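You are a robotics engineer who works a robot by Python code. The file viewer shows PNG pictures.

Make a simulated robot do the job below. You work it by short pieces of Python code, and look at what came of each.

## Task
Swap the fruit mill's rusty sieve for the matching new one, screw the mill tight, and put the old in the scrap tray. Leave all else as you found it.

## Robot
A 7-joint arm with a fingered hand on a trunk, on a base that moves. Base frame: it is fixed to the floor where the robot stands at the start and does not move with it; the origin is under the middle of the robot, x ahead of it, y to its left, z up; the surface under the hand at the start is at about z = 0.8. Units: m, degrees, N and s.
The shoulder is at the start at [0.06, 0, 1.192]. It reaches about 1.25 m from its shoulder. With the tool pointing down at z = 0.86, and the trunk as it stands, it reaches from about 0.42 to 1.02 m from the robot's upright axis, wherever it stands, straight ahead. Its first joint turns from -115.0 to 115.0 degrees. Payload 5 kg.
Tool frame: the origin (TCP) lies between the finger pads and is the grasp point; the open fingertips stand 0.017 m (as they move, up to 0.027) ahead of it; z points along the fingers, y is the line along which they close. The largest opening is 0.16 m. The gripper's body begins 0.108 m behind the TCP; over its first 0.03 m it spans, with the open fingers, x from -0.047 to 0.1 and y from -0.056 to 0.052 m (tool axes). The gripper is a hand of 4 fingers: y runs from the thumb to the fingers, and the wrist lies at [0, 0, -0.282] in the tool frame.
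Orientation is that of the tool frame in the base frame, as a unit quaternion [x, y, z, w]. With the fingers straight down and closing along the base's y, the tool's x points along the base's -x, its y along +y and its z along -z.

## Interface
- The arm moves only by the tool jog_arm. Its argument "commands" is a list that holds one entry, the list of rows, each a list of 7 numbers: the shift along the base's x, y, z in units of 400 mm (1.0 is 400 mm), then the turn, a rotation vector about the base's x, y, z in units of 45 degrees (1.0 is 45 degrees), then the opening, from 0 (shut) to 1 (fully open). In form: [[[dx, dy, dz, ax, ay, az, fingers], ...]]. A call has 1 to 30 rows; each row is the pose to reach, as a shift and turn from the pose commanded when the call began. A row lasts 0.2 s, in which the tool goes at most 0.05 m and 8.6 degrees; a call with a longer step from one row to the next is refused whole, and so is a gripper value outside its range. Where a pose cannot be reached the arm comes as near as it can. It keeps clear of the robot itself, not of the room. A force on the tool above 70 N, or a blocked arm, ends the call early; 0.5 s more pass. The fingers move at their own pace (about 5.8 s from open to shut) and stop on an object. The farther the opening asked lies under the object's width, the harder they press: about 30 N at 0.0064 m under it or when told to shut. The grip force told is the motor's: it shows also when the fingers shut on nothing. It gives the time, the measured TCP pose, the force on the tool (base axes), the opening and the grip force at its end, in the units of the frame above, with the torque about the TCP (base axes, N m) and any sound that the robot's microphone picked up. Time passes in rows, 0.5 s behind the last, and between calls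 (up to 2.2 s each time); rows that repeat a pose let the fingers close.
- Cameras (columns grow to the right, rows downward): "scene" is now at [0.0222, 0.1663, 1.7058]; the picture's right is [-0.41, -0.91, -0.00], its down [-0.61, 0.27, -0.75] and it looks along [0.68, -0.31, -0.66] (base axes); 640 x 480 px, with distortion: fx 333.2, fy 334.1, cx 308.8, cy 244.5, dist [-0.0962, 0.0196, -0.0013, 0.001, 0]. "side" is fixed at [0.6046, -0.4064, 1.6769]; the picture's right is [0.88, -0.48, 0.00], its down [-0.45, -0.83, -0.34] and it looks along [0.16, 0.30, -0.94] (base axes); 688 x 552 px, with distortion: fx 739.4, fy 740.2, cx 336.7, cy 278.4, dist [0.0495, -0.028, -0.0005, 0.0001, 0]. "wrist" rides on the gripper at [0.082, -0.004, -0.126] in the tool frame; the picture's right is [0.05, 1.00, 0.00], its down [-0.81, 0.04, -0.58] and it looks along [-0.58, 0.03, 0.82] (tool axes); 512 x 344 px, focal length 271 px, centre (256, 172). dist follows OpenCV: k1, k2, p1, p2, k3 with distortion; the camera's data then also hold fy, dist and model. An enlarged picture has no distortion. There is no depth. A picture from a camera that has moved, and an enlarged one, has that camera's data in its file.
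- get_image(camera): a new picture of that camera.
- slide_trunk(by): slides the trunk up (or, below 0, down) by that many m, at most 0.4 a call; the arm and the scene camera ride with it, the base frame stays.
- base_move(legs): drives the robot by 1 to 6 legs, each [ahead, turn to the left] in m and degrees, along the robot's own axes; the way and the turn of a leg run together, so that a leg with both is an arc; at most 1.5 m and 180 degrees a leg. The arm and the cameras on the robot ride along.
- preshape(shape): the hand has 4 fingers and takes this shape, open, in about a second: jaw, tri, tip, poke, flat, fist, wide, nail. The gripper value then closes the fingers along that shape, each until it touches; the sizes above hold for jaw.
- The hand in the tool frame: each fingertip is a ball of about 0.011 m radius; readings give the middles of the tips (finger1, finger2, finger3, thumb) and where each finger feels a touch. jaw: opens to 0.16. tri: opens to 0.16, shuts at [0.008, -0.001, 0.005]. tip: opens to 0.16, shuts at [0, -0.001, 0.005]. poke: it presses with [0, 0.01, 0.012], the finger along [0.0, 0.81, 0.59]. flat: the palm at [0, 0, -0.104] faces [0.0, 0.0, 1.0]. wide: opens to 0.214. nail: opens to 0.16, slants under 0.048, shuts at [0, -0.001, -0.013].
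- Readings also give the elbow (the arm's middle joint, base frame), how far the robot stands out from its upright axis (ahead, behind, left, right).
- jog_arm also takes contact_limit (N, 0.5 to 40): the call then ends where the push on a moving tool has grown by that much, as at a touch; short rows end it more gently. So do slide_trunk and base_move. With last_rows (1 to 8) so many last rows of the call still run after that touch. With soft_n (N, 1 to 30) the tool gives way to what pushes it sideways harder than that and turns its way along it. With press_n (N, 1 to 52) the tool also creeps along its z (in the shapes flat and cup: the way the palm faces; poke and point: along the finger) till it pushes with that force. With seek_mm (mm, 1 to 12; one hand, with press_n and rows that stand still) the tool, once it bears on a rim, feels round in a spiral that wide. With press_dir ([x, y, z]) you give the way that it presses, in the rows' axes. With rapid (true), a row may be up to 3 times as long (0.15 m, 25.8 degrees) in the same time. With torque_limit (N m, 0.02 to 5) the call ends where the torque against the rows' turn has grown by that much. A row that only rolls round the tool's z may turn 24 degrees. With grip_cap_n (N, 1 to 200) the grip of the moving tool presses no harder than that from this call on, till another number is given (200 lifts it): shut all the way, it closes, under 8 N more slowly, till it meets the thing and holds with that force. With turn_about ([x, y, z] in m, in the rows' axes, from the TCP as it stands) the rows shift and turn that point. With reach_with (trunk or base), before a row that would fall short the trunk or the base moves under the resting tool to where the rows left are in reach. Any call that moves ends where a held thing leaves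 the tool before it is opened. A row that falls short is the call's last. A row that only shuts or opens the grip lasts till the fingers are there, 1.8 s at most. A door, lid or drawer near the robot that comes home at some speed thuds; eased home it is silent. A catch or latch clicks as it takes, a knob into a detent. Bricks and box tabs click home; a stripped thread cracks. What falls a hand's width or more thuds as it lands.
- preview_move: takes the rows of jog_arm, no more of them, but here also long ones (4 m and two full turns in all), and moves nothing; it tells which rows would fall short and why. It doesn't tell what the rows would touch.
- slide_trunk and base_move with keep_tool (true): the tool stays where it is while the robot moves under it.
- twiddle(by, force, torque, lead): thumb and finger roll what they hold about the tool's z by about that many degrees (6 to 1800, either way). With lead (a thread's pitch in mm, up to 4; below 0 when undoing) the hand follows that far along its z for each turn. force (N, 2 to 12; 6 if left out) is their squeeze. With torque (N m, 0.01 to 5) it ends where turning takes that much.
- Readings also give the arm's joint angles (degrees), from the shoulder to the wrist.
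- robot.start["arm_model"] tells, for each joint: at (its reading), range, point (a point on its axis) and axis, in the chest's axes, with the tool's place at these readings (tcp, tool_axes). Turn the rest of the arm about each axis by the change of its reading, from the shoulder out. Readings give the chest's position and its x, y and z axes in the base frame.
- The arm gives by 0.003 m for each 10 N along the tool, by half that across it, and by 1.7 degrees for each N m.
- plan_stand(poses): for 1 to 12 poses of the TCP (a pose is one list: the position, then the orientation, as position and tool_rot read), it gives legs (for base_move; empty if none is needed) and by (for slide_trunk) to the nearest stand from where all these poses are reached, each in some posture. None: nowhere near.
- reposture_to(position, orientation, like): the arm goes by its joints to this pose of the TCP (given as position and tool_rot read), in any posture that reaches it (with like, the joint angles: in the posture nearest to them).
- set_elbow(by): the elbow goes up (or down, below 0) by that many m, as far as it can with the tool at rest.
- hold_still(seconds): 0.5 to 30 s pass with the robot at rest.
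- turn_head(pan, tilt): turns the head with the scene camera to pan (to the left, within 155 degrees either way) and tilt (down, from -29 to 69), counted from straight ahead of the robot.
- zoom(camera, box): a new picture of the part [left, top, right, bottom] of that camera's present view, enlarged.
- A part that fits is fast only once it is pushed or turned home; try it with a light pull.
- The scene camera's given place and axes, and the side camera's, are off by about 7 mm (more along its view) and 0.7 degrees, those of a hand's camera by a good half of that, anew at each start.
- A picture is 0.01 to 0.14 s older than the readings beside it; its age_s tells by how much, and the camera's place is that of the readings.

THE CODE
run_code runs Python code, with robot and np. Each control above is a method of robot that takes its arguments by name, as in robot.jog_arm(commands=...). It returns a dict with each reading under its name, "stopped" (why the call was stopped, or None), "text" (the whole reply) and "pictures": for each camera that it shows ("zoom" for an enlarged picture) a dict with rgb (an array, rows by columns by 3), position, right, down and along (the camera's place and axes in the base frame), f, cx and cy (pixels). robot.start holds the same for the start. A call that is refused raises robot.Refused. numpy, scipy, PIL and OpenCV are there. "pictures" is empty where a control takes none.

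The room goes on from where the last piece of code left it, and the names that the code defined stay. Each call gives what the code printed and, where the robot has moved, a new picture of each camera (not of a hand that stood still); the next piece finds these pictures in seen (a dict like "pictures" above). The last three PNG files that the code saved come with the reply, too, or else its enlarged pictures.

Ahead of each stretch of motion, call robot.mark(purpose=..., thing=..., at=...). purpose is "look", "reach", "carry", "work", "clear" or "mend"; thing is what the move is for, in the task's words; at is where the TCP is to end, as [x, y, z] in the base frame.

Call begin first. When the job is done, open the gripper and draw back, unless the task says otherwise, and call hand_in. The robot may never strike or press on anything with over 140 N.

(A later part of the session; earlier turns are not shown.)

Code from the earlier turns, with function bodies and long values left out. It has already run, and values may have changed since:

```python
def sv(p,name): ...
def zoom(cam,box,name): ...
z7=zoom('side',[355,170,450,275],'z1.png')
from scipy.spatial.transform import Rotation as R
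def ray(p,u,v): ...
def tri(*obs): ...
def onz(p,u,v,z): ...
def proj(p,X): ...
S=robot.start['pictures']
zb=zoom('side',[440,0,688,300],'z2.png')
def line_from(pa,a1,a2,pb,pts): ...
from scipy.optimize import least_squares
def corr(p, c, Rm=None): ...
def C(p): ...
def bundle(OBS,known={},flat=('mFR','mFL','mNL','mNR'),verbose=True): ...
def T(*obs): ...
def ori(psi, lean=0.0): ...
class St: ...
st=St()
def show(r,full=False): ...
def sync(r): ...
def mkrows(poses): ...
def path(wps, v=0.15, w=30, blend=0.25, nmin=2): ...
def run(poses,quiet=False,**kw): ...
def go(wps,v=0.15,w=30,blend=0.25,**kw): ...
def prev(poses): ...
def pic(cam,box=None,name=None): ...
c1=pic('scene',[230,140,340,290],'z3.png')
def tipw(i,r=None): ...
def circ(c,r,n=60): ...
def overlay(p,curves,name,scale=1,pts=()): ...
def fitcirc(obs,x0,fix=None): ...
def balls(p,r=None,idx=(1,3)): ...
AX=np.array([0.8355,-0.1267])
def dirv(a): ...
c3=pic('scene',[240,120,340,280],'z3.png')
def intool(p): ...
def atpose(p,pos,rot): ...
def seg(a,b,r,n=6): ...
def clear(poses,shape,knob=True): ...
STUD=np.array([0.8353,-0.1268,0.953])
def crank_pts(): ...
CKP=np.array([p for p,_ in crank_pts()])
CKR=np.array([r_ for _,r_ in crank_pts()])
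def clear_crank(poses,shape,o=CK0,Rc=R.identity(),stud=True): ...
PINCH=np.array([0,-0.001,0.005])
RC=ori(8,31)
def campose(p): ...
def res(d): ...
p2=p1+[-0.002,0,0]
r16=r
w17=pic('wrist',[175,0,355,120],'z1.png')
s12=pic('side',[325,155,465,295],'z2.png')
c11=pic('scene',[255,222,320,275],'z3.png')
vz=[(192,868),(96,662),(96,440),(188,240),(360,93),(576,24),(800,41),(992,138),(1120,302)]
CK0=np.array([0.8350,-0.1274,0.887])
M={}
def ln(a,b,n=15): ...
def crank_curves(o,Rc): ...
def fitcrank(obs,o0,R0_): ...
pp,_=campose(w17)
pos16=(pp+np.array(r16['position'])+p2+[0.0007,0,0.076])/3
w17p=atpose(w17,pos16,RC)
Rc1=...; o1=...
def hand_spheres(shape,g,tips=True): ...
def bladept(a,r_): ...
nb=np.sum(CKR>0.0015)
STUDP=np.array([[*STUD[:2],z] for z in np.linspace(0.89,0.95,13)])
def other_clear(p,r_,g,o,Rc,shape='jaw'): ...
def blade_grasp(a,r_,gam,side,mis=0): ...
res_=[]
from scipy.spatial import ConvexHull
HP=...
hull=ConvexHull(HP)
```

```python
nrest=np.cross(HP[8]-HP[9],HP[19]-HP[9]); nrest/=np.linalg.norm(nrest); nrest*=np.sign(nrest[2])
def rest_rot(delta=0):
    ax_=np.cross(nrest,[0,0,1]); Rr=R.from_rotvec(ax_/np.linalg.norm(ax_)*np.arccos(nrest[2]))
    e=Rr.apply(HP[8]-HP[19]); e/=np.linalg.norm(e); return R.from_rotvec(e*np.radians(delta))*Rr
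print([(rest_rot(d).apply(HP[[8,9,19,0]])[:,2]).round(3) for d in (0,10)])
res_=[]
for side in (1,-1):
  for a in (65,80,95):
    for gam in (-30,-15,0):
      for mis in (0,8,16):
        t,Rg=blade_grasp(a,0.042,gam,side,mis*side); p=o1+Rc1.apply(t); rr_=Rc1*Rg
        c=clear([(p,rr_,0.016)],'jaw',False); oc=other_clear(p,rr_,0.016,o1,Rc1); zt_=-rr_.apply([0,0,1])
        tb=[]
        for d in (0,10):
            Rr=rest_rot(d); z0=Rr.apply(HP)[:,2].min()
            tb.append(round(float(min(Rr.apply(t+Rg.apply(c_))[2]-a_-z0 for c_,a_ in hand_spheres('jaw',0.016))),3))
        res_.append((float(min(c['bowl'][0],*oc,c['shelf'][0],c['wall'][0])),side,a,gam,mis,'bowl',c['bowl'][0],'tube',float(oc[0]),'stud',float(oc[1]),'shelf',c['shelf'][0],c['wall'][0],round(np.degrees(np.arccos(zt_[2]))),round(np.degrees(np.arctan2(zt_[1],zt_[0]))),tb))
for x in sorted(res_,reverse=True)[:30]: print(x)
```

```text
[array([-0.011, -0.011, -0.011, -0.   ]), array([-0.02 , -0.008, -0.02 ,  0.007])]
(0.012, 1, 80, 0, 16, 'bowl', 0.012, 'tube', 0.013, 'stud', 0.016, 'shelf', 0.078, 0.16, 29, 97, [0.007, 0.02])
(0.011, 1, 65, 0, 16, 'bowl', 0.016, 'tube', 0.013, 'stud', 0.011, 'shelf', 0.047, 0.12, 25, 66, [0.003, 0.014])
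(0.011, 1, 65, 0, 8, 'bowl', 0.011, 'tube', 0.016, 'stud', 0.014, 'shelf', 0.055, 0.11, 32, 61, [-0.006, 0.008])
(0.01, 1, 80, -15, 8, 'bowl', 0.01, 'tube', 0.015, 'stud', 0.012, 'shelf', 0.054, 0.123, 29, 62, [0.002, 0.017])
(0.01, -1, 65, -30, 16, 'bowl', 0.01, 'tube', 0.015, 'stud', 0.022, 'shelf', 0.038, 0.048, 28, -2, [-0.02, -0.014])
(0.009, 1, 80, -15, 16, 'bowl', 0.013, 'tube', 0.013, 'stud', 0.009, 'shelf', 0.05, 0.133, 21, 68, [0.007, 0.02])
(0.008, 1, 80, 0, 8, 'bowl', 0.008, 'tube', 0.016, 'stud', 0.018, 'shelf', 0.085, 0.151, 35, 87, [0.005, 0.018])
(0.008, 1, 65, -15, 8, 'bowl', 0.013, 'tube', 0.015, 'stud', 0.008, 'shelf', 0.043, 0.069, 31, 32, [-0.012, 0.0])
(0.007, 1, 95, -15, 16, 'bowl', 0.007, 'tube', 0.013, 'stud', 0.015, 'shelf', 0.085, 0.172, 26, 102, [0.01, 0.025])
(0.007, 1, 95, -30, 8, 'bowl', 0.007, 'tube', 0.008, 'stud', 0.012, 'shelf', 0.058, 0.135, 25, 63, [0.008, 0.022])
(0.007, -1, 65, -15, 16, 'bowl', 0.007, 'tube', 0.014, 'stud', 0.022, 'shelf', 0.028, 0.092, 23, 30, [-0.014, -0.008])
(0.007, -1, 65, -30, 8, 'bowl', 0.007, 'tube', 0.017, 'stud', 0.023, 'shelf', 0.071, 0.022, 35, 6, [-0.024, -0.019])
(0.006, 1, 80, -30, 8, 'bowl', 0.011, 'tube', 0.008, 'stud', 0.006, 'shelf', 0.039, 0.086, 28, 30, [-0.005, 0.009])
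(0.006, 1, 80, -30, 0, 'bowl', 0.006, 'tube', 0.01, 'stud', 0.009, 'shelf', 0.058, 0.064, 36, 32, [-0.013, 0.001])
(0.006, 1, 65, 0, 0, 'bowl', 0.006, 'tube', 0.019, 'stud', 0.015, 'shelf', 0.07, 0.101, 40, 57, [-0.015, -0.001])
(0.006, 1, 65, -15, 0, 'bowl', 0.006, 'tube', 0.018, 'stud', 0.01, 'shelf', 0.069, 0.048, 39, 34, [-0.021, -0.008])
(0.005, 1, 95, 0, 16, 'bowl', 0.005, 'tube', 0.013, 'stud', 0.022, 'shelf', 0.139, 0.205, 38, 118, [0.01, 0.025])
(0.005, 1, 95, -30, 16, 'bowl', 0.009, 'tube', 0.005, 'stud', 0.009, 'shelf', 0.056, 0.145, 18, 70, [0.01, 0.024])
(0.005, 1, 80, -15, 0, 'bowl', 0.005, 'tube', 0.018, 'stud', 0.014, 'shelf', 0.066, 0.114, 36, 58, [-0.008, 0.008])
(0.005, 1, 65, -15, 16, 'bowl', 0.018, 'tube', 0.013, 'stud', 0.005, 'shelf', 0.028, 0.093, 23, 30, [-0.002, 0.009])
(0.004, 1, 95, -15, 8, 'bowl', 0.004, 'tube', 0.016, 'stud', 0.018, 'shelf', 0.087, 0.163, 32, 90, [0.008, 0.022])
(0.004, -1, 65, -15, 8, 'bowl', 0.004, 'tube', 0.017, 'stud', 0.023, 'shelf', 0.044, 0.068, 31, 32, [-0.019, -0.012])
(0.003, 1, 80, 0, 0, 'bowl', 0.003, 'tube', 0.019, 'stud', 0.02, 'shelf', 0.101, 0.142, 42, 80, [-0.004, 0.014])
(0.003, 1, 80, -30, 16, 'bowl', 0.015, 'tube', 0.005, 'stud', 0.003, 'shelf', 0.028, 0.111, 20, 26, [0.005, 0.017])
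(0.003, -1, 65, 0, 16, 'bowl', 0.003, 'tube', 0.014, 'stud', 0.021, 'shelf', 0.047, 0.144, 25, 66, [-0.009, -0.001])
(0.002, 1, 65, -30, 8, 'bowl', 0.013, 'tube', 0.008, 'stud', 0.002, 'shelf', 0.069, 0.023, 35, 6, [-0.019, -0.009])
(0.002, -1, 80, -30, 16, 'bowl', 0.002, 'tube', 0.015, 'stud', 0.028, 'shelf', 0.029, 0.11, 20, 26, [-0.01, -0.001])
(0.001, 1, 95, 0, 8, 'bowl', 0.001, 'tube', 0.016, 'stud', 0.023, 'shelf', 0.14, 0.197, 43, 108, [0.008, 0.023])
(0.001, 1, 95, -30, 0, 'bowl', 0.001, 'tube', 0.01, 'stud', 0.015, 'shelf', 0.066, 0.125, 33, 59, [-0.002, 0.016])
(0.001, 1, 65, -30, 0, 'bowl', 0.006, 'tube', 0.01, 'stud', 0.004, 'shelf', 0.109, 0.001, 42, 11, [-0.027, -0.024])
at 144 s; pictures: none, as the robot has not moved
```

```python
tB,RgB=blade_grasp(78,0.042,-8,1,5); pB=o1+Rc1.apply(tB); RB=Rc1*RgB; zB=RB.apply([0,0,1])
print(pB,RB.as_matrix().round(2),np.degrees((RB*st.r.inv()).magnitude()))
st.g=0.014
psB=path([(pB-zB*0.045,RB,0.02),(pB-zB*0.03,RB,0.018)],v=0.07,w=38,blend=0.1)
print(len(psB),clear(psB,'jaw',False),clear_crank(psB,'jaw',o1,Rc1))
prev(psB+[(pB,RB,0.016)])
def held_clear(poses,t,Rg,PT=None,RD=None):
    PT=CKP if PT is None else PT; RD=CKR if RD is None else RD
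    out=[]
    for p,r_,g in poses:
        Rc=r_*Rg.inv(); o=p-Rc.apply(t); X=o+Rc.apply(PT)
        ds=(np.linalg.norm(X[:,None]-STUDP[None],axis=2).min(1)-RD-0.004).min()
        rr_=np.hypot(*(X[:,:2]-AX).T); B=np.c_[np.linspace(.065,.1,30),np.linspace(.868,.92,30)]
        db=(np.linalg.norm(np.c_[rr_,X[:,2]][:,None]-B[None],axis=2).min(1)-RD).min()
        out.append((round(float(ds),3),round(float(db),3),round(float((X[:,2]-RD).min()),3)))
    return out
right=lambda d: R.from_rotvec(dirv(148)*np.radians(d))
Rpark=rest_rot(8); opark=np.array([0.68,-0.65,0.80-Rpark.apply(HP)[:,2].min()]); pP=opark+Rpark.apply(tB); RP=Rpark*RgB
sav=(st.p,st.r,st.g); st.p,st.r,st.g=pB,RB,0
wl=[(pB+[-0.005,0.004,0.025],RB,0),(pB+[-0.03,0.02,0.075],right(6)*RB,0),(pB+[-0.13,0.0,0.095],right(8)*RB,0)]
psL=path(wl,v=0.08); print(clear(psL,'jaw',False)); print(held_clear([(pB,RB,0)]+psL,tB,RgB)); print(np.degrees(np.arccos((right(8)*Rc1).apply([0,0,1])[2])))
st.p,st.r,st.g=sav
print(pP,RP.as_matrix().round(2)); prev([(pB,RB,0.016),wl[-1],(pP+[0,0,0.15],RP,0),(pP,RP,0)])
```

```text
[ 0.84175479 -0.06862548  0.94389684] [[ 0.75 -0.63 -0.2 ]
 [-0.63 -0.58 -0.52]
 [ 0.21  0.51 -0.83]] 137.50199839423817
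22 {'shelf': (0.03, 0), 'wall': (0.118, 17), 'bowl': (0.022, 21), 'tray': (0.186, 0), 'mat': (0.13, 21)} [0.03, 0.028, 0.025, 0.023, 0.022, 0.022, 0.023, 0.024, 0.025, 0.022, 0.017, 0.013, 0.01, 0.009, 0.009, 0.011, 0.013, 0.016, 0.02, 0.018, 0.012, 0.01]
every row is in reach
fingertips at the last pose, as now bent (base frame): [[0.853, -0.1, 0.954], [0.83, -0.082, 0.947], [0.808, -0.063, 0.94], [0.854, -0.059, 0.93]]
{'shelf': (0.02, 7), 'wall': (0.127, 0), 'bowl': (0.01, 0), 'tray': (0.179, 0), 'mat': (0.108, 0)}
[(0.0, -0.001, 0.868), (0.001, -0.001, 0.871), (0.003, 0.002, 0.88), (0.008, 0.006, 0.893), (0.015, 0.008, 0.907), (0.027, 0.011, 0.921), (0.04, 0.016, 0.935), (0.05, 0.025, 0.945), (0.056, 0.033, 0.951), (0.061, 0.041, 0.954), (0.069, 0.048, 0.957), (0.078, 0.056, 0.96), (0.09, 0.063, 0.963), (0.101, 0.071, 0.966), (0.108, 0.076, 0.968), (0.111, 0.078, 0.969)]
42.08180270579251
[ 0.69803228 -0.61555179  0.84493847] [[ 0.86  0.14 -0.49]
 [-0.28 -0.66 -0.7 ]
 [-0.42  0.74 -0.53]]
every row is in reach
fingertips at the last pose, as now bent (base frame): [[0.724, -0.639, 0.842], [0.698, -0.631, 0.854], [0.672, -0.623, 0.866], [0.694, -0.605, 0.828]]
at 144 s; pictures: scene, wrist, side
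```

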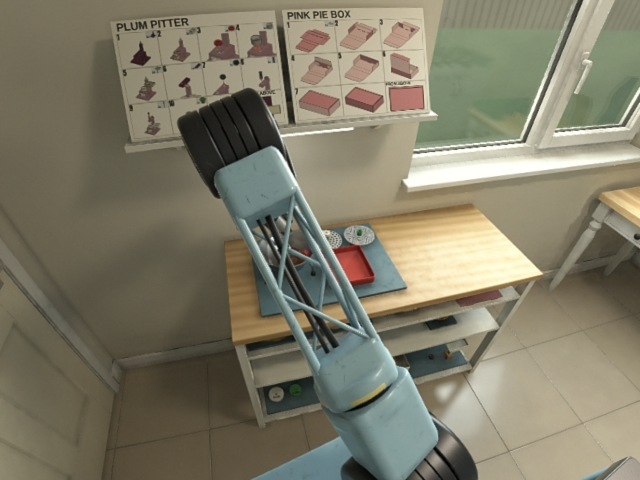

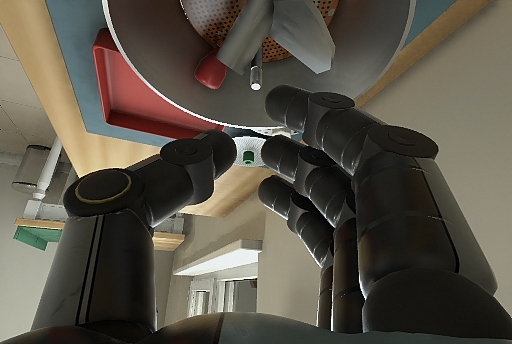

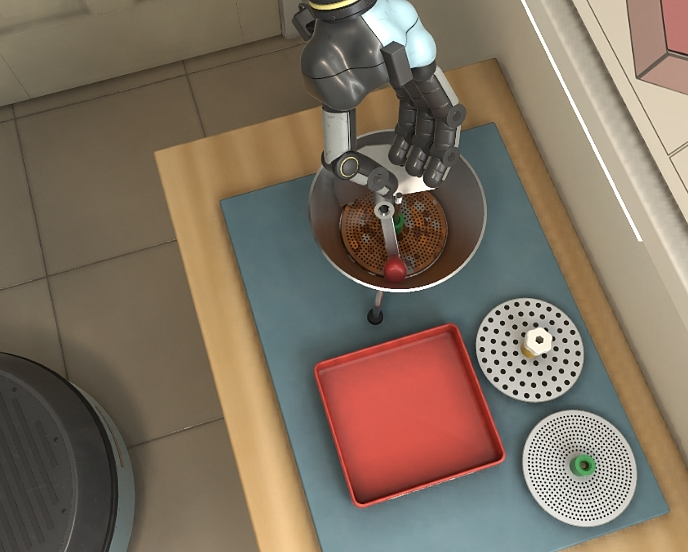

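```python
tB,RgB=blade_grasp(78,0.0395,-6,1,5); pB=o1+Rc1.apply(tB); RB=Rc1*RgB; zB=RB.apply([0,0,1])
from scipy.spatial.transform import Slerp
Rm_=Slerp([0,1],R.concatenate([st.r,RB]))(0.8)
psB=path([(pB-zB*0.06,Rm_,0.02),(pB-zB*0.038,RB,0.018)],v=0.07,w=38,blend=0.2)
print(clear(psB+[(pB,RB,0.018)],'jaw',False),min(clear_crank(psB,'jaw',o1,Rc1)),other_clear(pB,RB,0.018,o1,Rc1),clear_crank([(pB-zB*d,RB,0.018) for d in (.03,.02,.01,0)],'jaw',o1,Rc1))
robot.mark(purpose='mend',thing="the mill's crank, slipped into the bowl",at=[float(x) for x in pB])
r=run(psB)
w18=atpose(pic('wrist',[130,40,380,210]),st.p+[0,0,0.001],st.r); overlay(w18,crank_curves(o1,Rc1),'z1.png',2)
s13=pic('side',[320,110,480,280]); overlay(s13,crank_curves(o1,Rc1),'z2.png',2)
```

```text
{'shelf': (0.03, 0), 'wall': (0.122, 16), 'bowl': (0.007, 21), 'tray': (0.176, 21), 'mat': (0.103, 21)} 0.014 (np.float64(0.015), np.float64(0.012)) [0.009, 0.005, 0.006, 0.007]
t: 149.0
position: [0.8478, -0.0492, 0.9731]
tool_rot: [0.888, -0.355, 0.021, 0.292]
contact_force: [-0.2, 0.6, -0.5]
torque: [-0.04, -0.02, 0.01]
grip_width: 0.0182
grasp_force: 0.1
shape: jaw
fingertips: [[0.0295, 0.0206, 0.0059], [0.0001, 0.0204, 0.0073], [-0.03, 0.0203, 0.0069], [0.0005, -0.0221, 0.004]]
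joint angles: [-31.1, 66.1, -49.1, 68.6, 12.4, 69.3, 128.7]
elbow: [0.4759, 0.2121, 1.3681]
joints allow a turn about the tool's z of: [60.0, -340.0]
trunk travel left (down, up): [-0.547, 0.443]
robot x, y, heading: [-0.0004, 0.0011, -0.2]
stands out: [0.963, 0.31, 0.35, 0.35]
chest position: [-0.0002, 0.0002, 1.1913]
chest axes: [[1.0, 0.0, 0.0], [0.0, 1.0, -0.0002], [0.0, 0.0002, 1.0]]
head pan, tilt: [-24.1, 41.6]
at 149 s; pictures: scene, wrist, side, z1.png, z2.png
```

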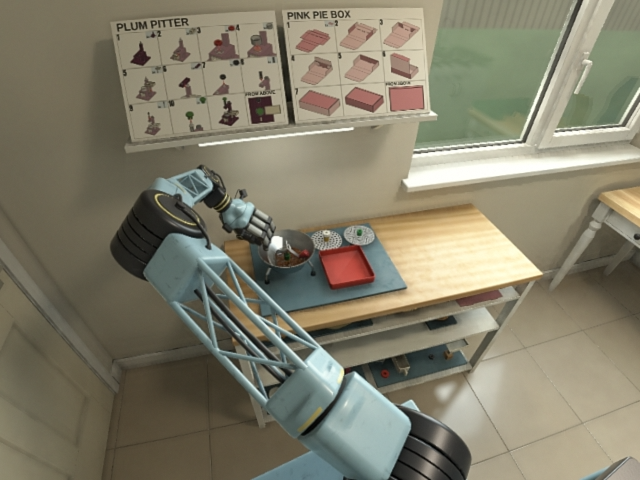

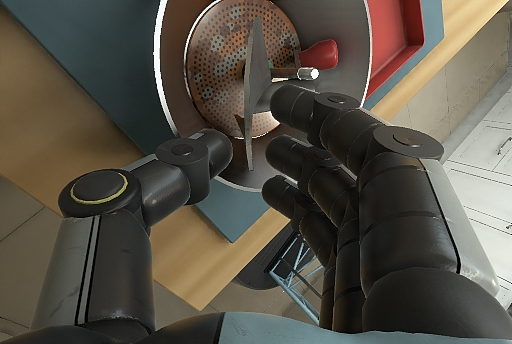

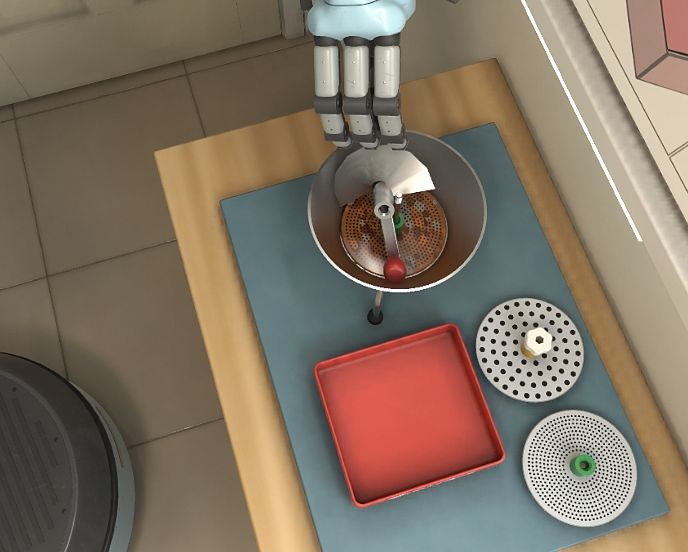

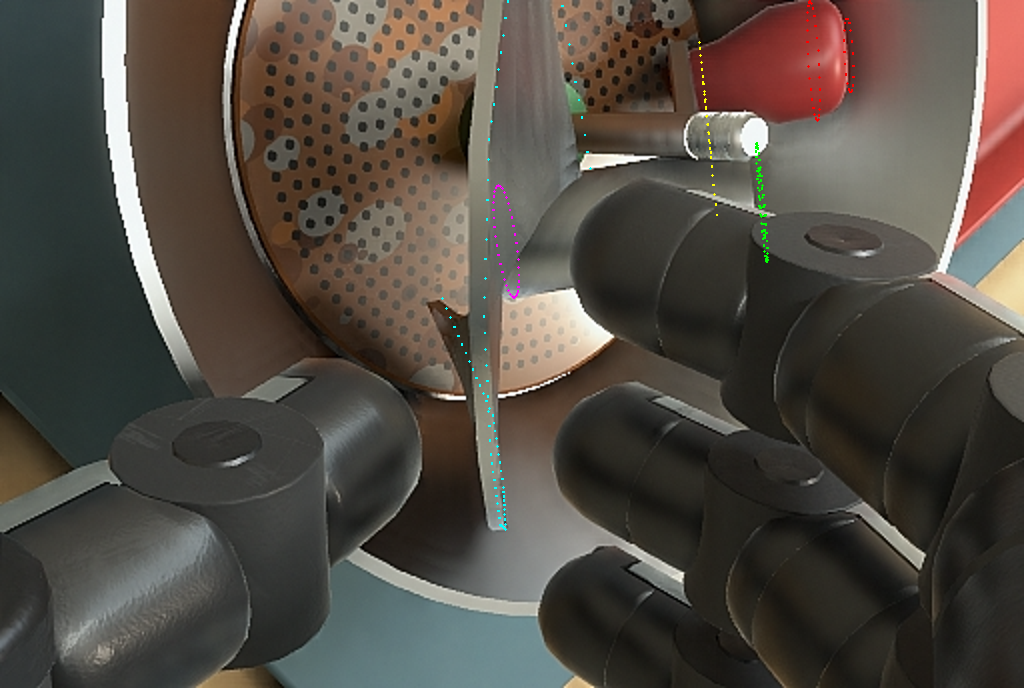

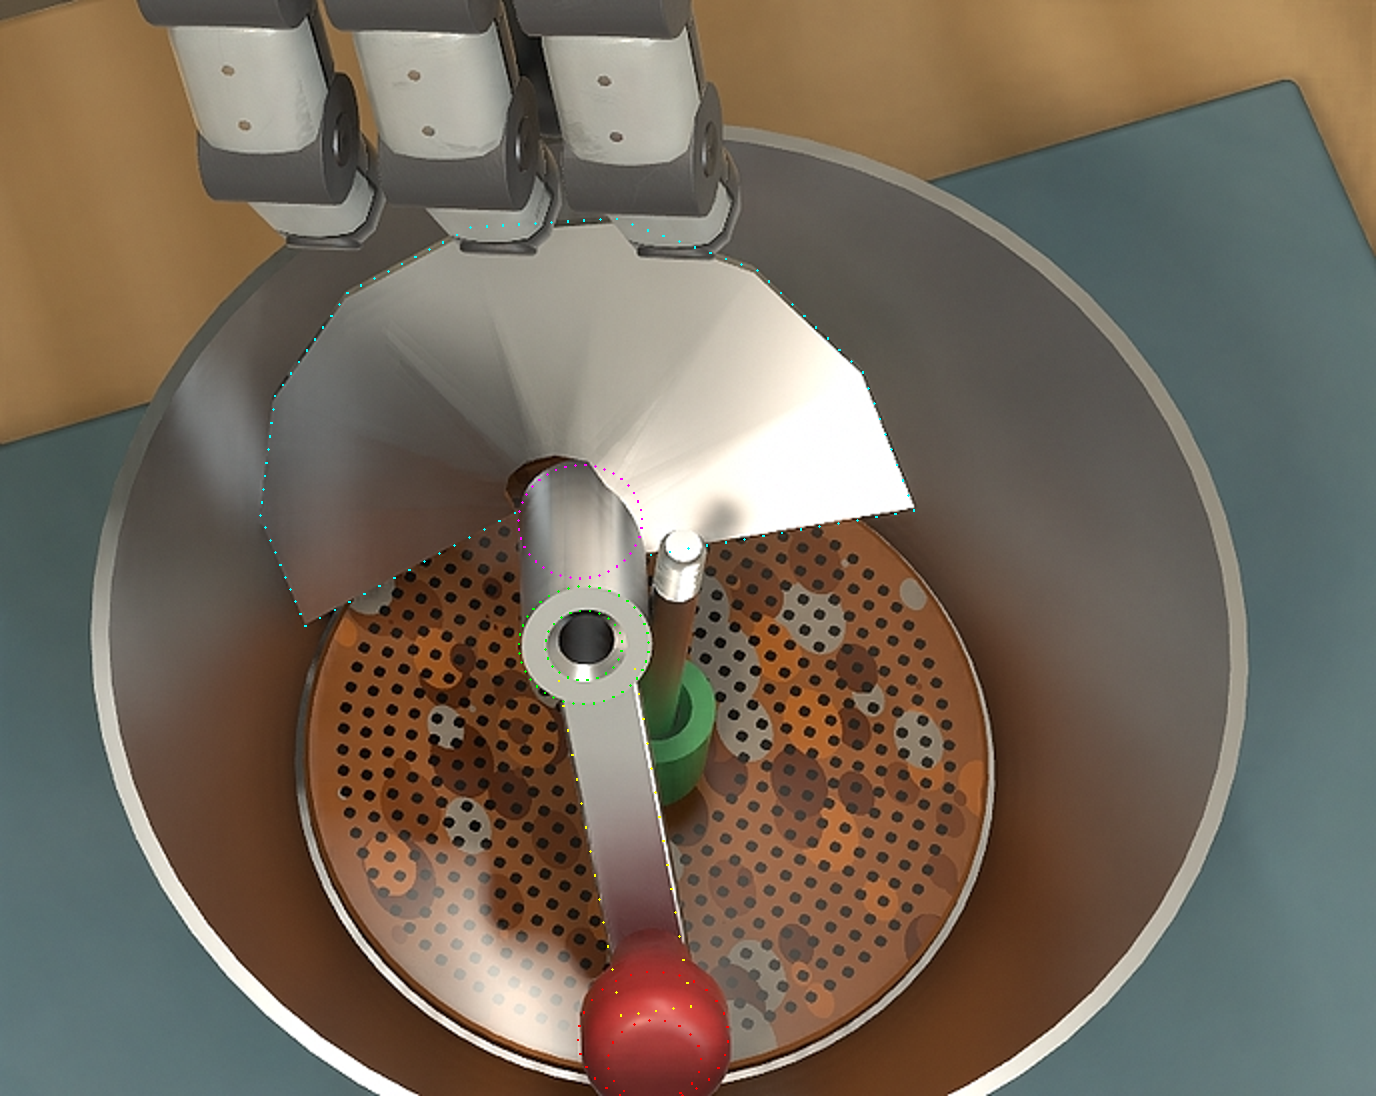

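```python
pB2=pB-RB.apply([0,0.001,0])
r=go([(pB2,RB,0.014)],v=0.05,quiet=True); show(r)
assert np.linalg.norm(r['contact_force'])<4
r=run([(st.p,st.r,0),(st.p,st.r,0)],grip_cap_n=30)
w19=atpose(pic('wrist',[130,40,380,260]),st.p+[0,0,0.001],st.r); overlay(w19,crank_curves(o1,Rc1),'z1.png',2)
s14=pic('side',[320,110,480,280],'z2.png')
```

```text
{'t': 150.6, 'position': [0.8438, -0.0679, 0.9422], 'tool_rot': [0.888, -0.354, 0.02, 0.292], 'contact_force': [-0.2, -0.1, -0.4], 'torque': [-0.01, 0.02, 0.01], 'grip_width': 0.0139, 'grasp_force': 0.1, 'fingertips': [[0.0301, 0.0176, 0.0064], [0.0003, 0.0179, 0.0069], [-0.03, 0.0182, 0.008], [-0.0008, -0.0198, 0.0038]], 'joint angles': [-30.1, 67.5, -48.4, 70.3, 12.9, 65.9, 128.2], 'elbow': [0.4864, 0.2066, 1.3581], 'stopped': None}
t: 151.9
position: [0.8433, -0.0682, 0.9426]
tool_rot: [0.888, -0.353, 0.021, 0.293]
contact_force: [-1.7, -0.5, 0.5]
mean force: [-0.4, -0.46, 0.17]
torque: [-0.08, 0.06, 0.01]
grip_width: 0.0007
grasp_force: 29.9
shape: jaw
fingertips: [[0.0297, 0.009, 0.0049], [0.0003, 0.0094, 0.0061], [-0.0301, 0.0113, 0.0059], [0.0001, -0.012, 0.0039]]
touch: [[0.0312, 0.0022, 0.0085], [-0.001, 0.0026, 0.0073], [-0.0304, 0.0026, 0.0052], [0.0016, -0.0036, 0.0033]]
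joint angles: [-30.1, 67.5, -48.5, 70.2, 12.8, 66.0, 128.2]
elbow: [0.4864, 0.2066, 1.3581]
joints allow a turn about the tool's z of: [60.0, -340.0]
trunk travel left (down, up): [-0.547, 0.443]
robot x, y, heading: [-0.0004, 0.0011, -0.2]
stands out: [0.958, 0.31, 0.35, 0.35]
chest position: [-0.0001, 0.0001, 1.1913]
chest axes: [[1.0, 0.0, -0.0001], [0.0, 1.0, -0.0001], [0.0001, 0.0001, 1.0]]
head pan, tilt: [-24.1, 41.6]
at 152 s; pictures: scene, wrist, side, z1.png, z2.png
```

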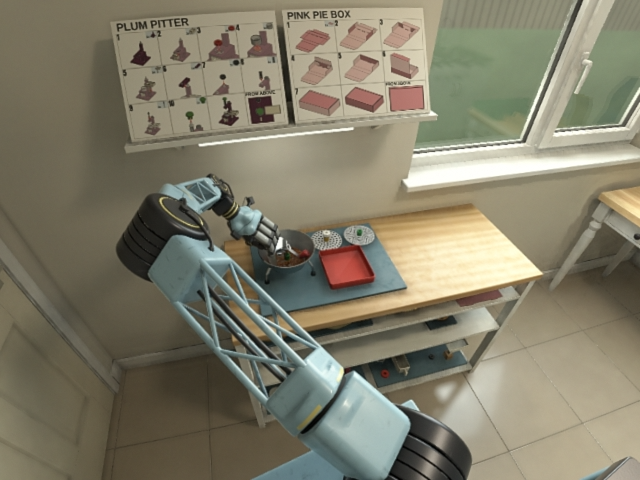

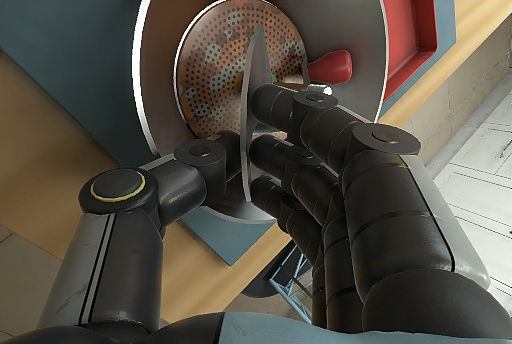

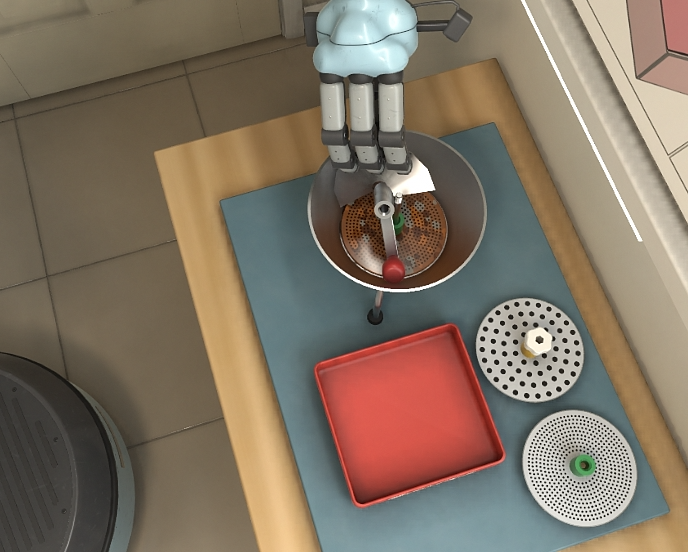

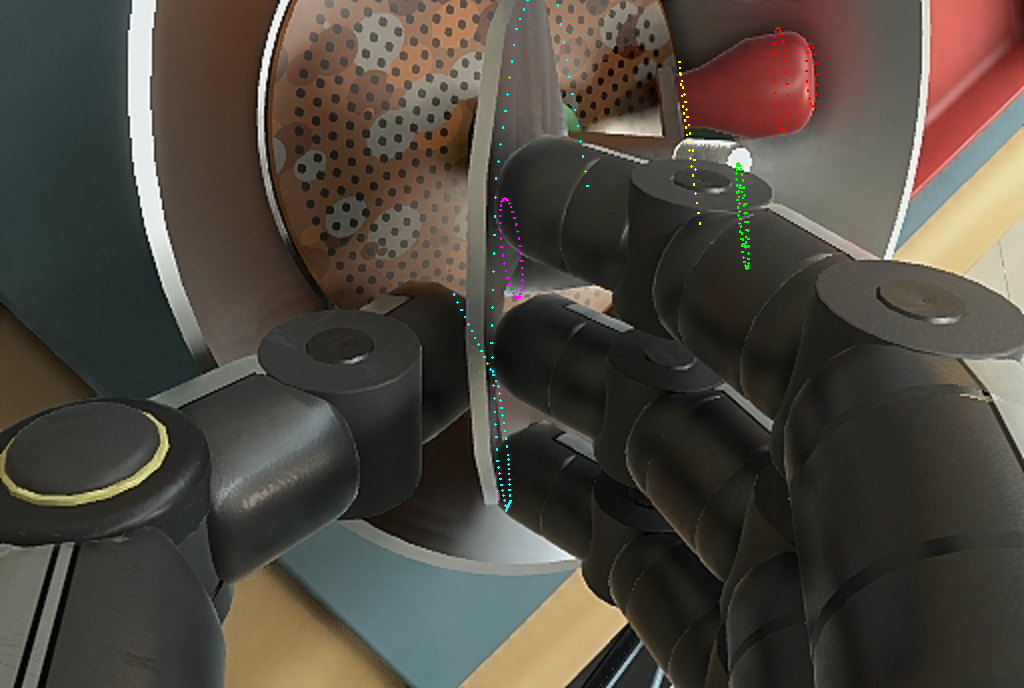

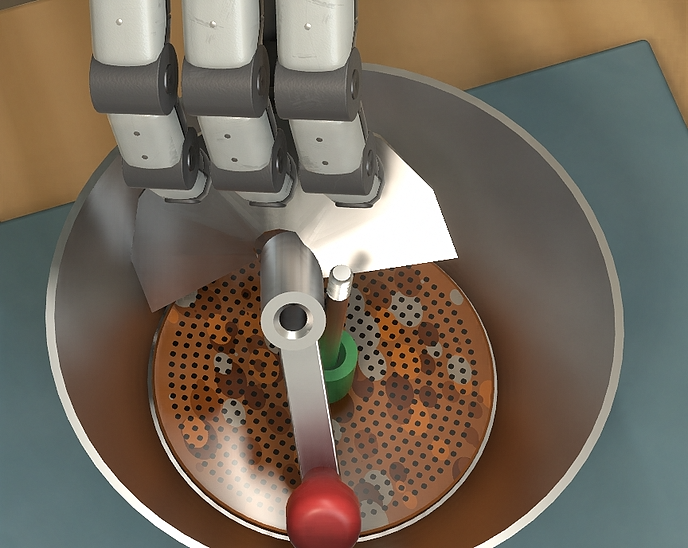

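```python
r=go([(pB2+[-0.005,0.004,0.025],RB,0),(pB2+[-0.03,0.015,0.075],right(8)*RB,0)],v=0.06)
w20=atpose(pic('wrist',[130,0,380,260]),st.p+[0,0,0.001],st.r); sv(w20,'z1.png')
s15=pic('side',[290,100,470,290],'z2.png'); c12=pic('scene',[240,200,320,270],'z3.png')
```

```text
t: 154.4
position: [0.812, -0.0546, 1.0163]
tool_rot: [0.871, -0.34, 0.01, 0.356]
contact_force: [-0.3, -0.2, -1.2]
torque: [0.09, -0.05, 0.01]
grip_width: 0.0007
grasp_force: 29.9
shape: jaw
fingertips: [[0.0304, 0.0103, 0.0061], [-0.0005, 0.0092, 0.007], [-0.0298, 0.0102, 0.0053], [-0.0002, -0.0102, 0.0032]]
touch: [[0.0312, 0.0022, 0.0058], [0.0, 0.0025, 0.0045], [-0.0308, 0.0032, 0.0042], [-0.0006, -0.0021, 0.0054]]
joint angles: [-35.5, 64.7, -52.8, 72.5, 7.2, 72.7, 128.6]
elbow: [0.4542, 0.2424, 1.3826]
joints allow a turn about the tool's z of: [70.0, -340.0]
trunk travel left (down, up): [-0.547, 0.443]
robot x, y, heading: [-0.0004, 0.0011, -0.2]
stands out: [0.937, 0.31, 0.35, 0.35]
chest position: [-0.0001, -0.0001, 1.1913]
chest axes: [[1.0, 0.0, -0.0001], [0.0, 1.0, 0.0], [0.0001, 0.0, 1.0]]
head pan, tilt: [-24.1, 41.6]
at 154 s; pictures: scene, wrist, side, z1.png, z2.png, z3.png
```

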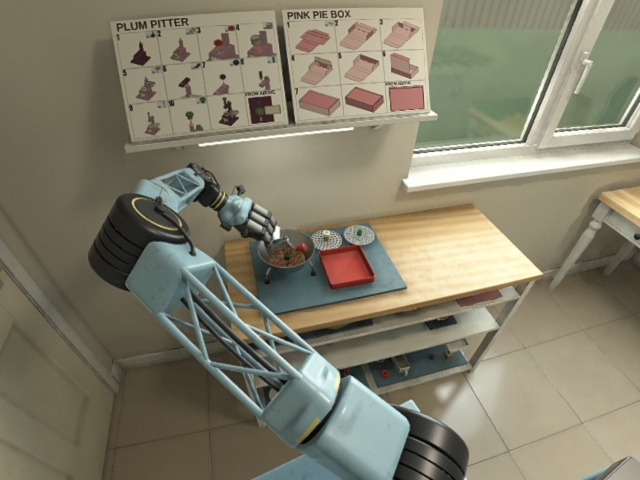

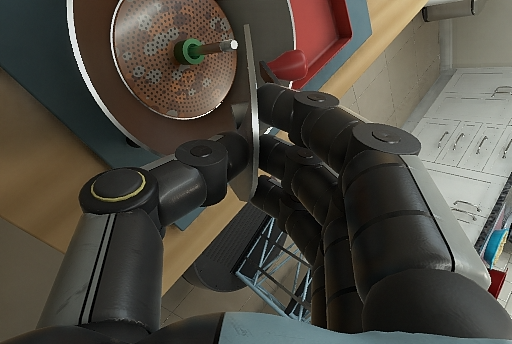

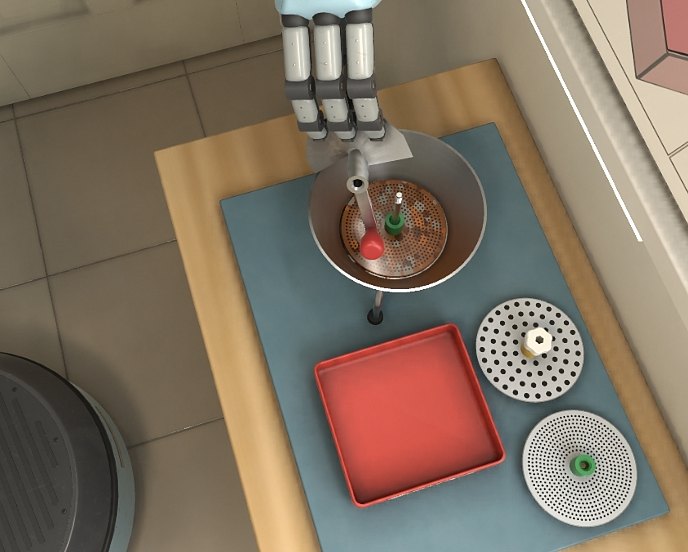

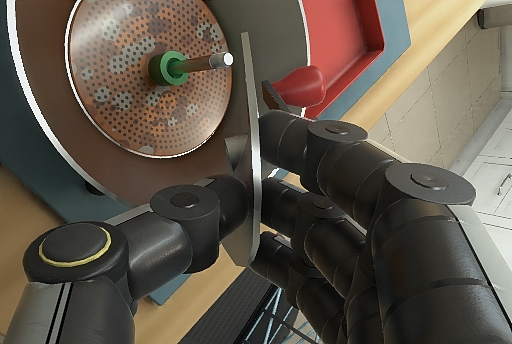

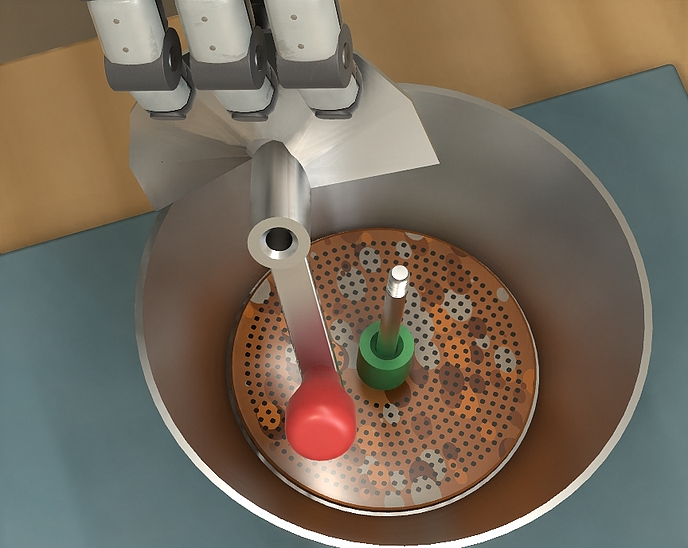

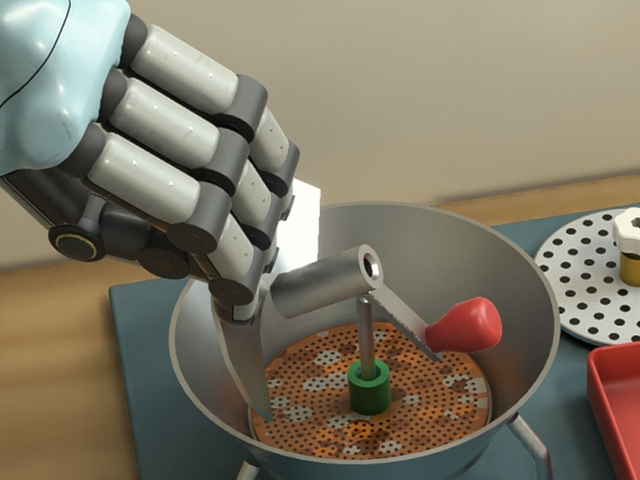

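```python
o2,Rc2=fitcrank([(s15,'top',278.5,241,1),(s15,'H8',439,163,1),(s15,'H7',412,103,1),(s15,'H0',156,209,.5),(s15,'H1',130,165,.5),(s15,'knobc',321,425,.3),(c12,'top',371,267,1),(c12,'H8',321,188,1),(c12,'H0',271,420,1),(c12,'knobc',483,324,.3)],o1+[-0.03,0.015,0.075],Rc1)
Rg2=Rc2.inv()*st.r; t2=Rc2.inv().apply(st.p+[0,0,0.0005]-o2); print(t2,tB,np.degrees((RgB.inv()*Rg2).as_rotvec()))
s16=pic('side',[355,170,450,275],'z1.png')
print('stud',onz(C(s15),399.5,273,0.953),T((s15,399.5,273),(w20,229,60)))
overlay(c12,crank_curves(o2,Rc2),'z2.png',2)
for d in (0,5,10,15,20,25):
    Rr=rest_rot(d); z0=Rr.apply(HP)[:,2].min(); hs=hand_spheres('jaw',0.012); h=[Rr.apply(t2+Rg2.apply(c_))-[0,0,a_+z0] for c_,a_ in hs]; i=np.argmin([x[2] for x in h]); zt_=-(Rr*Rg2).apply([0,0,1])
    print(d,h[i].round(3),hs[i][0].round(3),'lean',np.degrees(np.arccos(zt_[2])).round(),np.degrees(np.arctan2(zt_[1],zt_[0])).round(), 'body',h[-5][2].round(3),'cam',h[-4][2].round(3))
print(rest_rot(0).apply(HP[[8,9,19,0]]).round(3))
```

```text
o [ 0.8115 -0.0776  0.9769] tilt 60.1 toward -122.0 rotvec [ 52.2 -29.7  -5. ] res [-1.1  2.   1.   1.6  0.6 -3.   0.1  0.5 -0.1 -1.4 -0.7 -0.8 -0.1 -0.8
  0.   0.1  0.5  1.1 -1.8 -0.1]
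[0.00942632 0.04518948 0.00291239] [0.00934922 0.04337096 0.00365219] [-17.71473637   2.24453495  -2.98165992]
stud [ 0.83497877 -0.12698046  0.953     ] (array([ 0.8346, -0.1267,  0.953 ]), [0.0005, 0.0005])
0 [ 0.018  0.099 -0.019] [ 0.    -0.055 -0.048] lean 75.0 70.0 body 0.02 cam 0.019
5 [ 0.018  0.1   -0.01 ] [ 0.    -0.055 -0.048] lean 73.0 69.0 body 0.03 cam 0.022
10 [ 0.017  0.1   -0.001] [ 0.    -0.055 -0.048] lean 71.0 68.0 body 0.039 cam 0.025
15 [0.017 0.1   0.008] [ 0.    -0.055 -0.048] lean 70.0 66.0 body 0.048 cam 0.027
20 [0.017 0.1   0.016] [ 0.    -0.055 -0.048] lean 69.0 64.0 body 0.056 cam 0.03
25 [0.018 0.1   0.025] [ 0.    -0.055 -0.048] lean 67.0 62.0 body 0.063 cam 0.031
[[ 0.058 -0.013 -0.011]
 [-0.018  0.008 -0.011]
 [-0.004 -0.086 -0.011]
 [-0.061 -0.002 -0.   ]]
at 154 s; pictures: z1.png, z2.png
```

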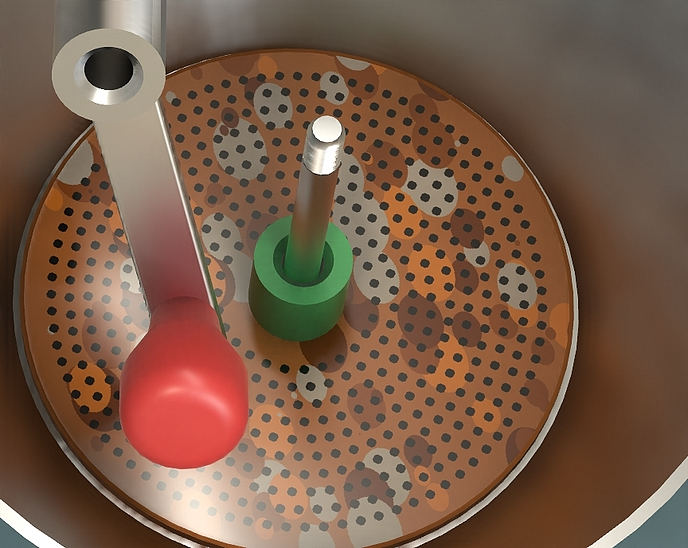

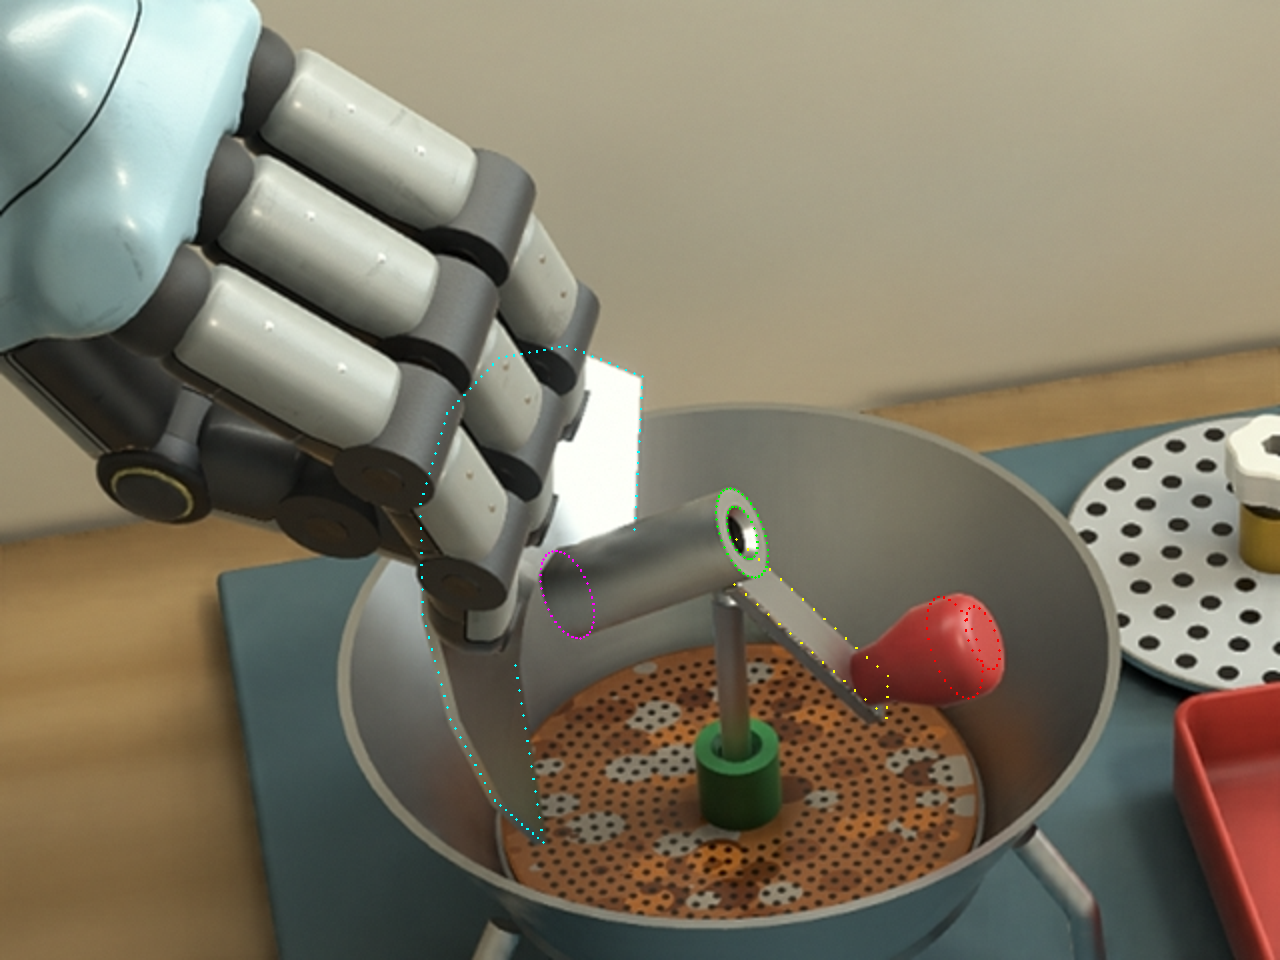

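```python
STUD=np.array([0.8351,-0.1268,0.953])
Rg3=RgB*R.from_rotvec(np.radians([-3,2.2,-3])); t3=(t2+tB)/2
Rpark=R.from_rotvec([0,0,np.radians(12)])*rest_rot(6); opark=np.array([0.64,-0.645,0.80-Rpark.apply(HP)[:,2].min()]); pP=opark+Rpark.apply(t3); RP=Rpark*Rg3
def lowest(p,r_,g): return round(float(min((p+r_.apply(c_))[2]-a_ for c_,a_ in hand_spheres('jaw',g))),4)
print(pP,lowest(pP,RP,0.002),lowest(pP,RP,0.014),np.degrees(np.arccos(-RP.apply([0,0,1])[2])))
Rc_=RP*Rg2.inv(); X=pP-Rc_.apply(t2)+Rc_.apply(HP); print('sagged lowest',X[:,2].argmin(),X[[8,9,19,18,0]].round(3),(opark+Rpark.apply(HP[[8,9,19]])).round(3))
sl=Slerp([0,1],R.concatenate([st.r,RP]))
dE=(opark+Rpark.apply(HP[19]))-X[19]; print(dE)
wl=[(st.p+[-0.035,0,0.025],sl(0.3),0),([0.69,-0.12,1.04],sl(0.7),0),([0.65,-0.48,0.99],RP,0),(pP+dE+[0,0,0.02],RP,0)]
psL=path(wl,v=0.15,blend=0.3); print(len(psL),clear(psL,'jaw',False)); print(held_clear(psL,t2,Rg2)); prev(psL[::2]+[(pP,RP,0)])
```

```text
[ 0.64892409 -0.60829762  0.8419194 ] 0.8091 0.8069 59.18883043161702
sagged lowest 19 [[ 0.696 -0.64   0.792]
 [ 0.618 -0.63   0.8  ]
 [ 0.642 -0.717  0.772]
 [ 0.631 -0.719  0.778]
 [ 0.577 -0.648  0.809]] [[ 0.699 -0.645  0.8  ]
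 [ 0.62  -0.641  0.808]
 [ 0.653 -0.729  0.8  ]]
[ 0.01023497 -0.01257016  0.02784288]
27 {'shelf': (0.028, 1), 'wall': (0.158, 0), 'bowl': (0.069, 0), 'tray': (0.098, 21), 'mat': (0.043, 26)}
[(0.038, 0.019, 0.932), (0.046, 0.027, 0.939), (0.056, 0.037, 0.95), (0.06, 0.04, 0.959), (0.064, 0.045, 0.964), (0.075, 0.059, 0.966), (0.092, 0.079, 0.966), (0.108, 0.077, 0.966), (0.123, 0.076, 0.963), (0.139, 0.081, 0.959), (0.157, 0.092, 0.955), (0.178, 0.107, 0.952), (0.2, 0.125, 0.948), (0.224, 0.144, 0.944), (0.248, 0.166, 0.94), (0.274, 0.189, 0.937), (0.3, 0.213, 0.933), (0.326, 0.237, 0.929), (0.353, 0.263, 0.925), (0.377, 0.286, 0.916), (0.4, 0.307, 0.903), (0.422, 0.327, 0.886), (0.444, 0.349, 0.869), (0.467, 0.371, 0.852), (0.488, 0.393, 0.835), (0.501, 0.407, 0.825), (0.506, 0.411, 0.821)]
every row is in reach
fingertips at the last pose, as now bent (base frame): [[0.679, -0.619, 0.835], [0.651, -0.619, 0.846], [0.623, -0.618, 0.858], [0.645, -0.604, 0.832]]
at 154 s; pictures: scene, wrist, side
```

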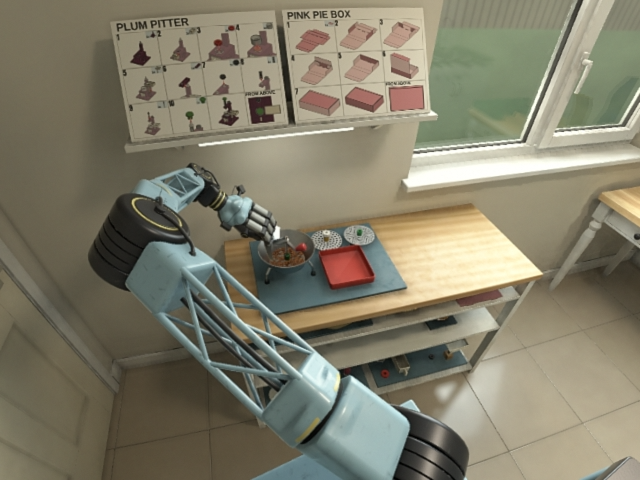

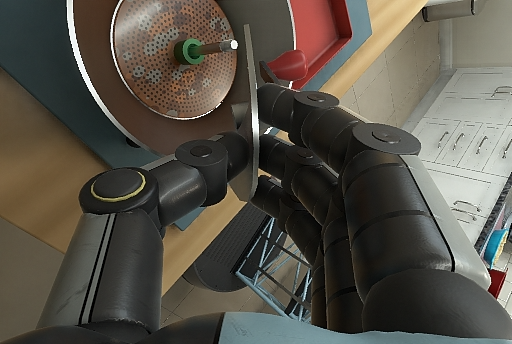

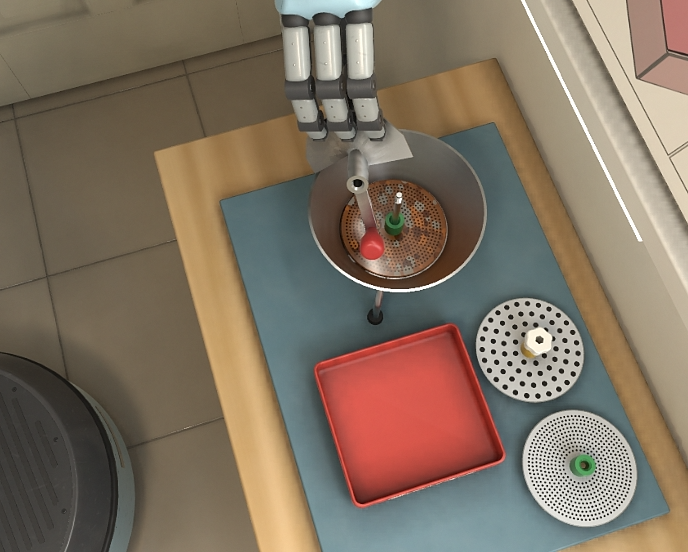

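```python
print('table corner',T((zb,331,105),(c3,124,364),(c1,127,324)),T((S['side'],155,152),(S['scene'],232,341)))
robot.mark(purpose='carry',thing="the mill's crank",at=[float(x) for x in pP])
r=run(psL)
w21=atpose(pic('wrist',[130,0,380,260]),st.p+[0,0,0.001],st.r)
Rc_=st.r*Rg2.inv(); o_=st.p+[0,0,0.0005]-Rc_.apply(t2); overlay(w21,crank_curves(o_,Rc_),'z1.png',2)
u,v=proj(C(S['scene']),o_); c13=pic('scene',[u-40,v-30,u+40,v+30]); overlay(c13,crank_curves(o_,Rc_),'z2.png',2)
```

```text
table corner (array([1.1101, 0.0494, 0.7954]), [0.0004, 0.0001, 0.0005]) (array([0.6306, 0.1444, 0.7973]), [0.0012, 0.0012])
t: 160.1
position: [0.6605, -0.6216, 0.8882]
tool_rot: [0.866, 0.079, -0.176, 0.461]
contact_force: [-0.3, 0.0, -1.5]
torque: [0.09, -0.03, 0.01]
grip_width: 0.0006
grasp_force: 30.1
shape: jaw
fingertips: [[0.0304, 0.0103, 0.0061], [-0.0005, 0.0092, 0.007], [-0.0298, 0.0102, 0.0053], [-0.0002, -0.0102, 0.0032]]
touch: [[0.0307, 0.0013, 0.0055], [0.0, 0.0022, 0.0045], [-0.0309, 0.0022, 0.0039], [-0.0001, -0.0033, 0.0072]]
joint angles: [0.9, 76.3, -50.3, 80.9, -21.4, 30.8, 81.7]
elbow: [0.5509, -0.0383, 1.2833]
joints allow a turn about the tool's z of: [140.0, -280.0]
trunk travel left (down, up): [-0.547, 0.443]
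robot x, y, heading: [-0.0004, 0.0011, -0.2]
stands out: [0.795, 0.31, 0.35, 0.647]
chest position: [0.0001, -0.0003, 1.191]
chest axes: [[1.0, 0.0001, -0.0003], [-0.0001, 1.0, 0.0002], [0.0003, -0.0002, 1.0]]
head pan, tilt: [-24.1, 41.6]
at 160 s; pictures: scene, wrist, side, z1.png, z2.png
```

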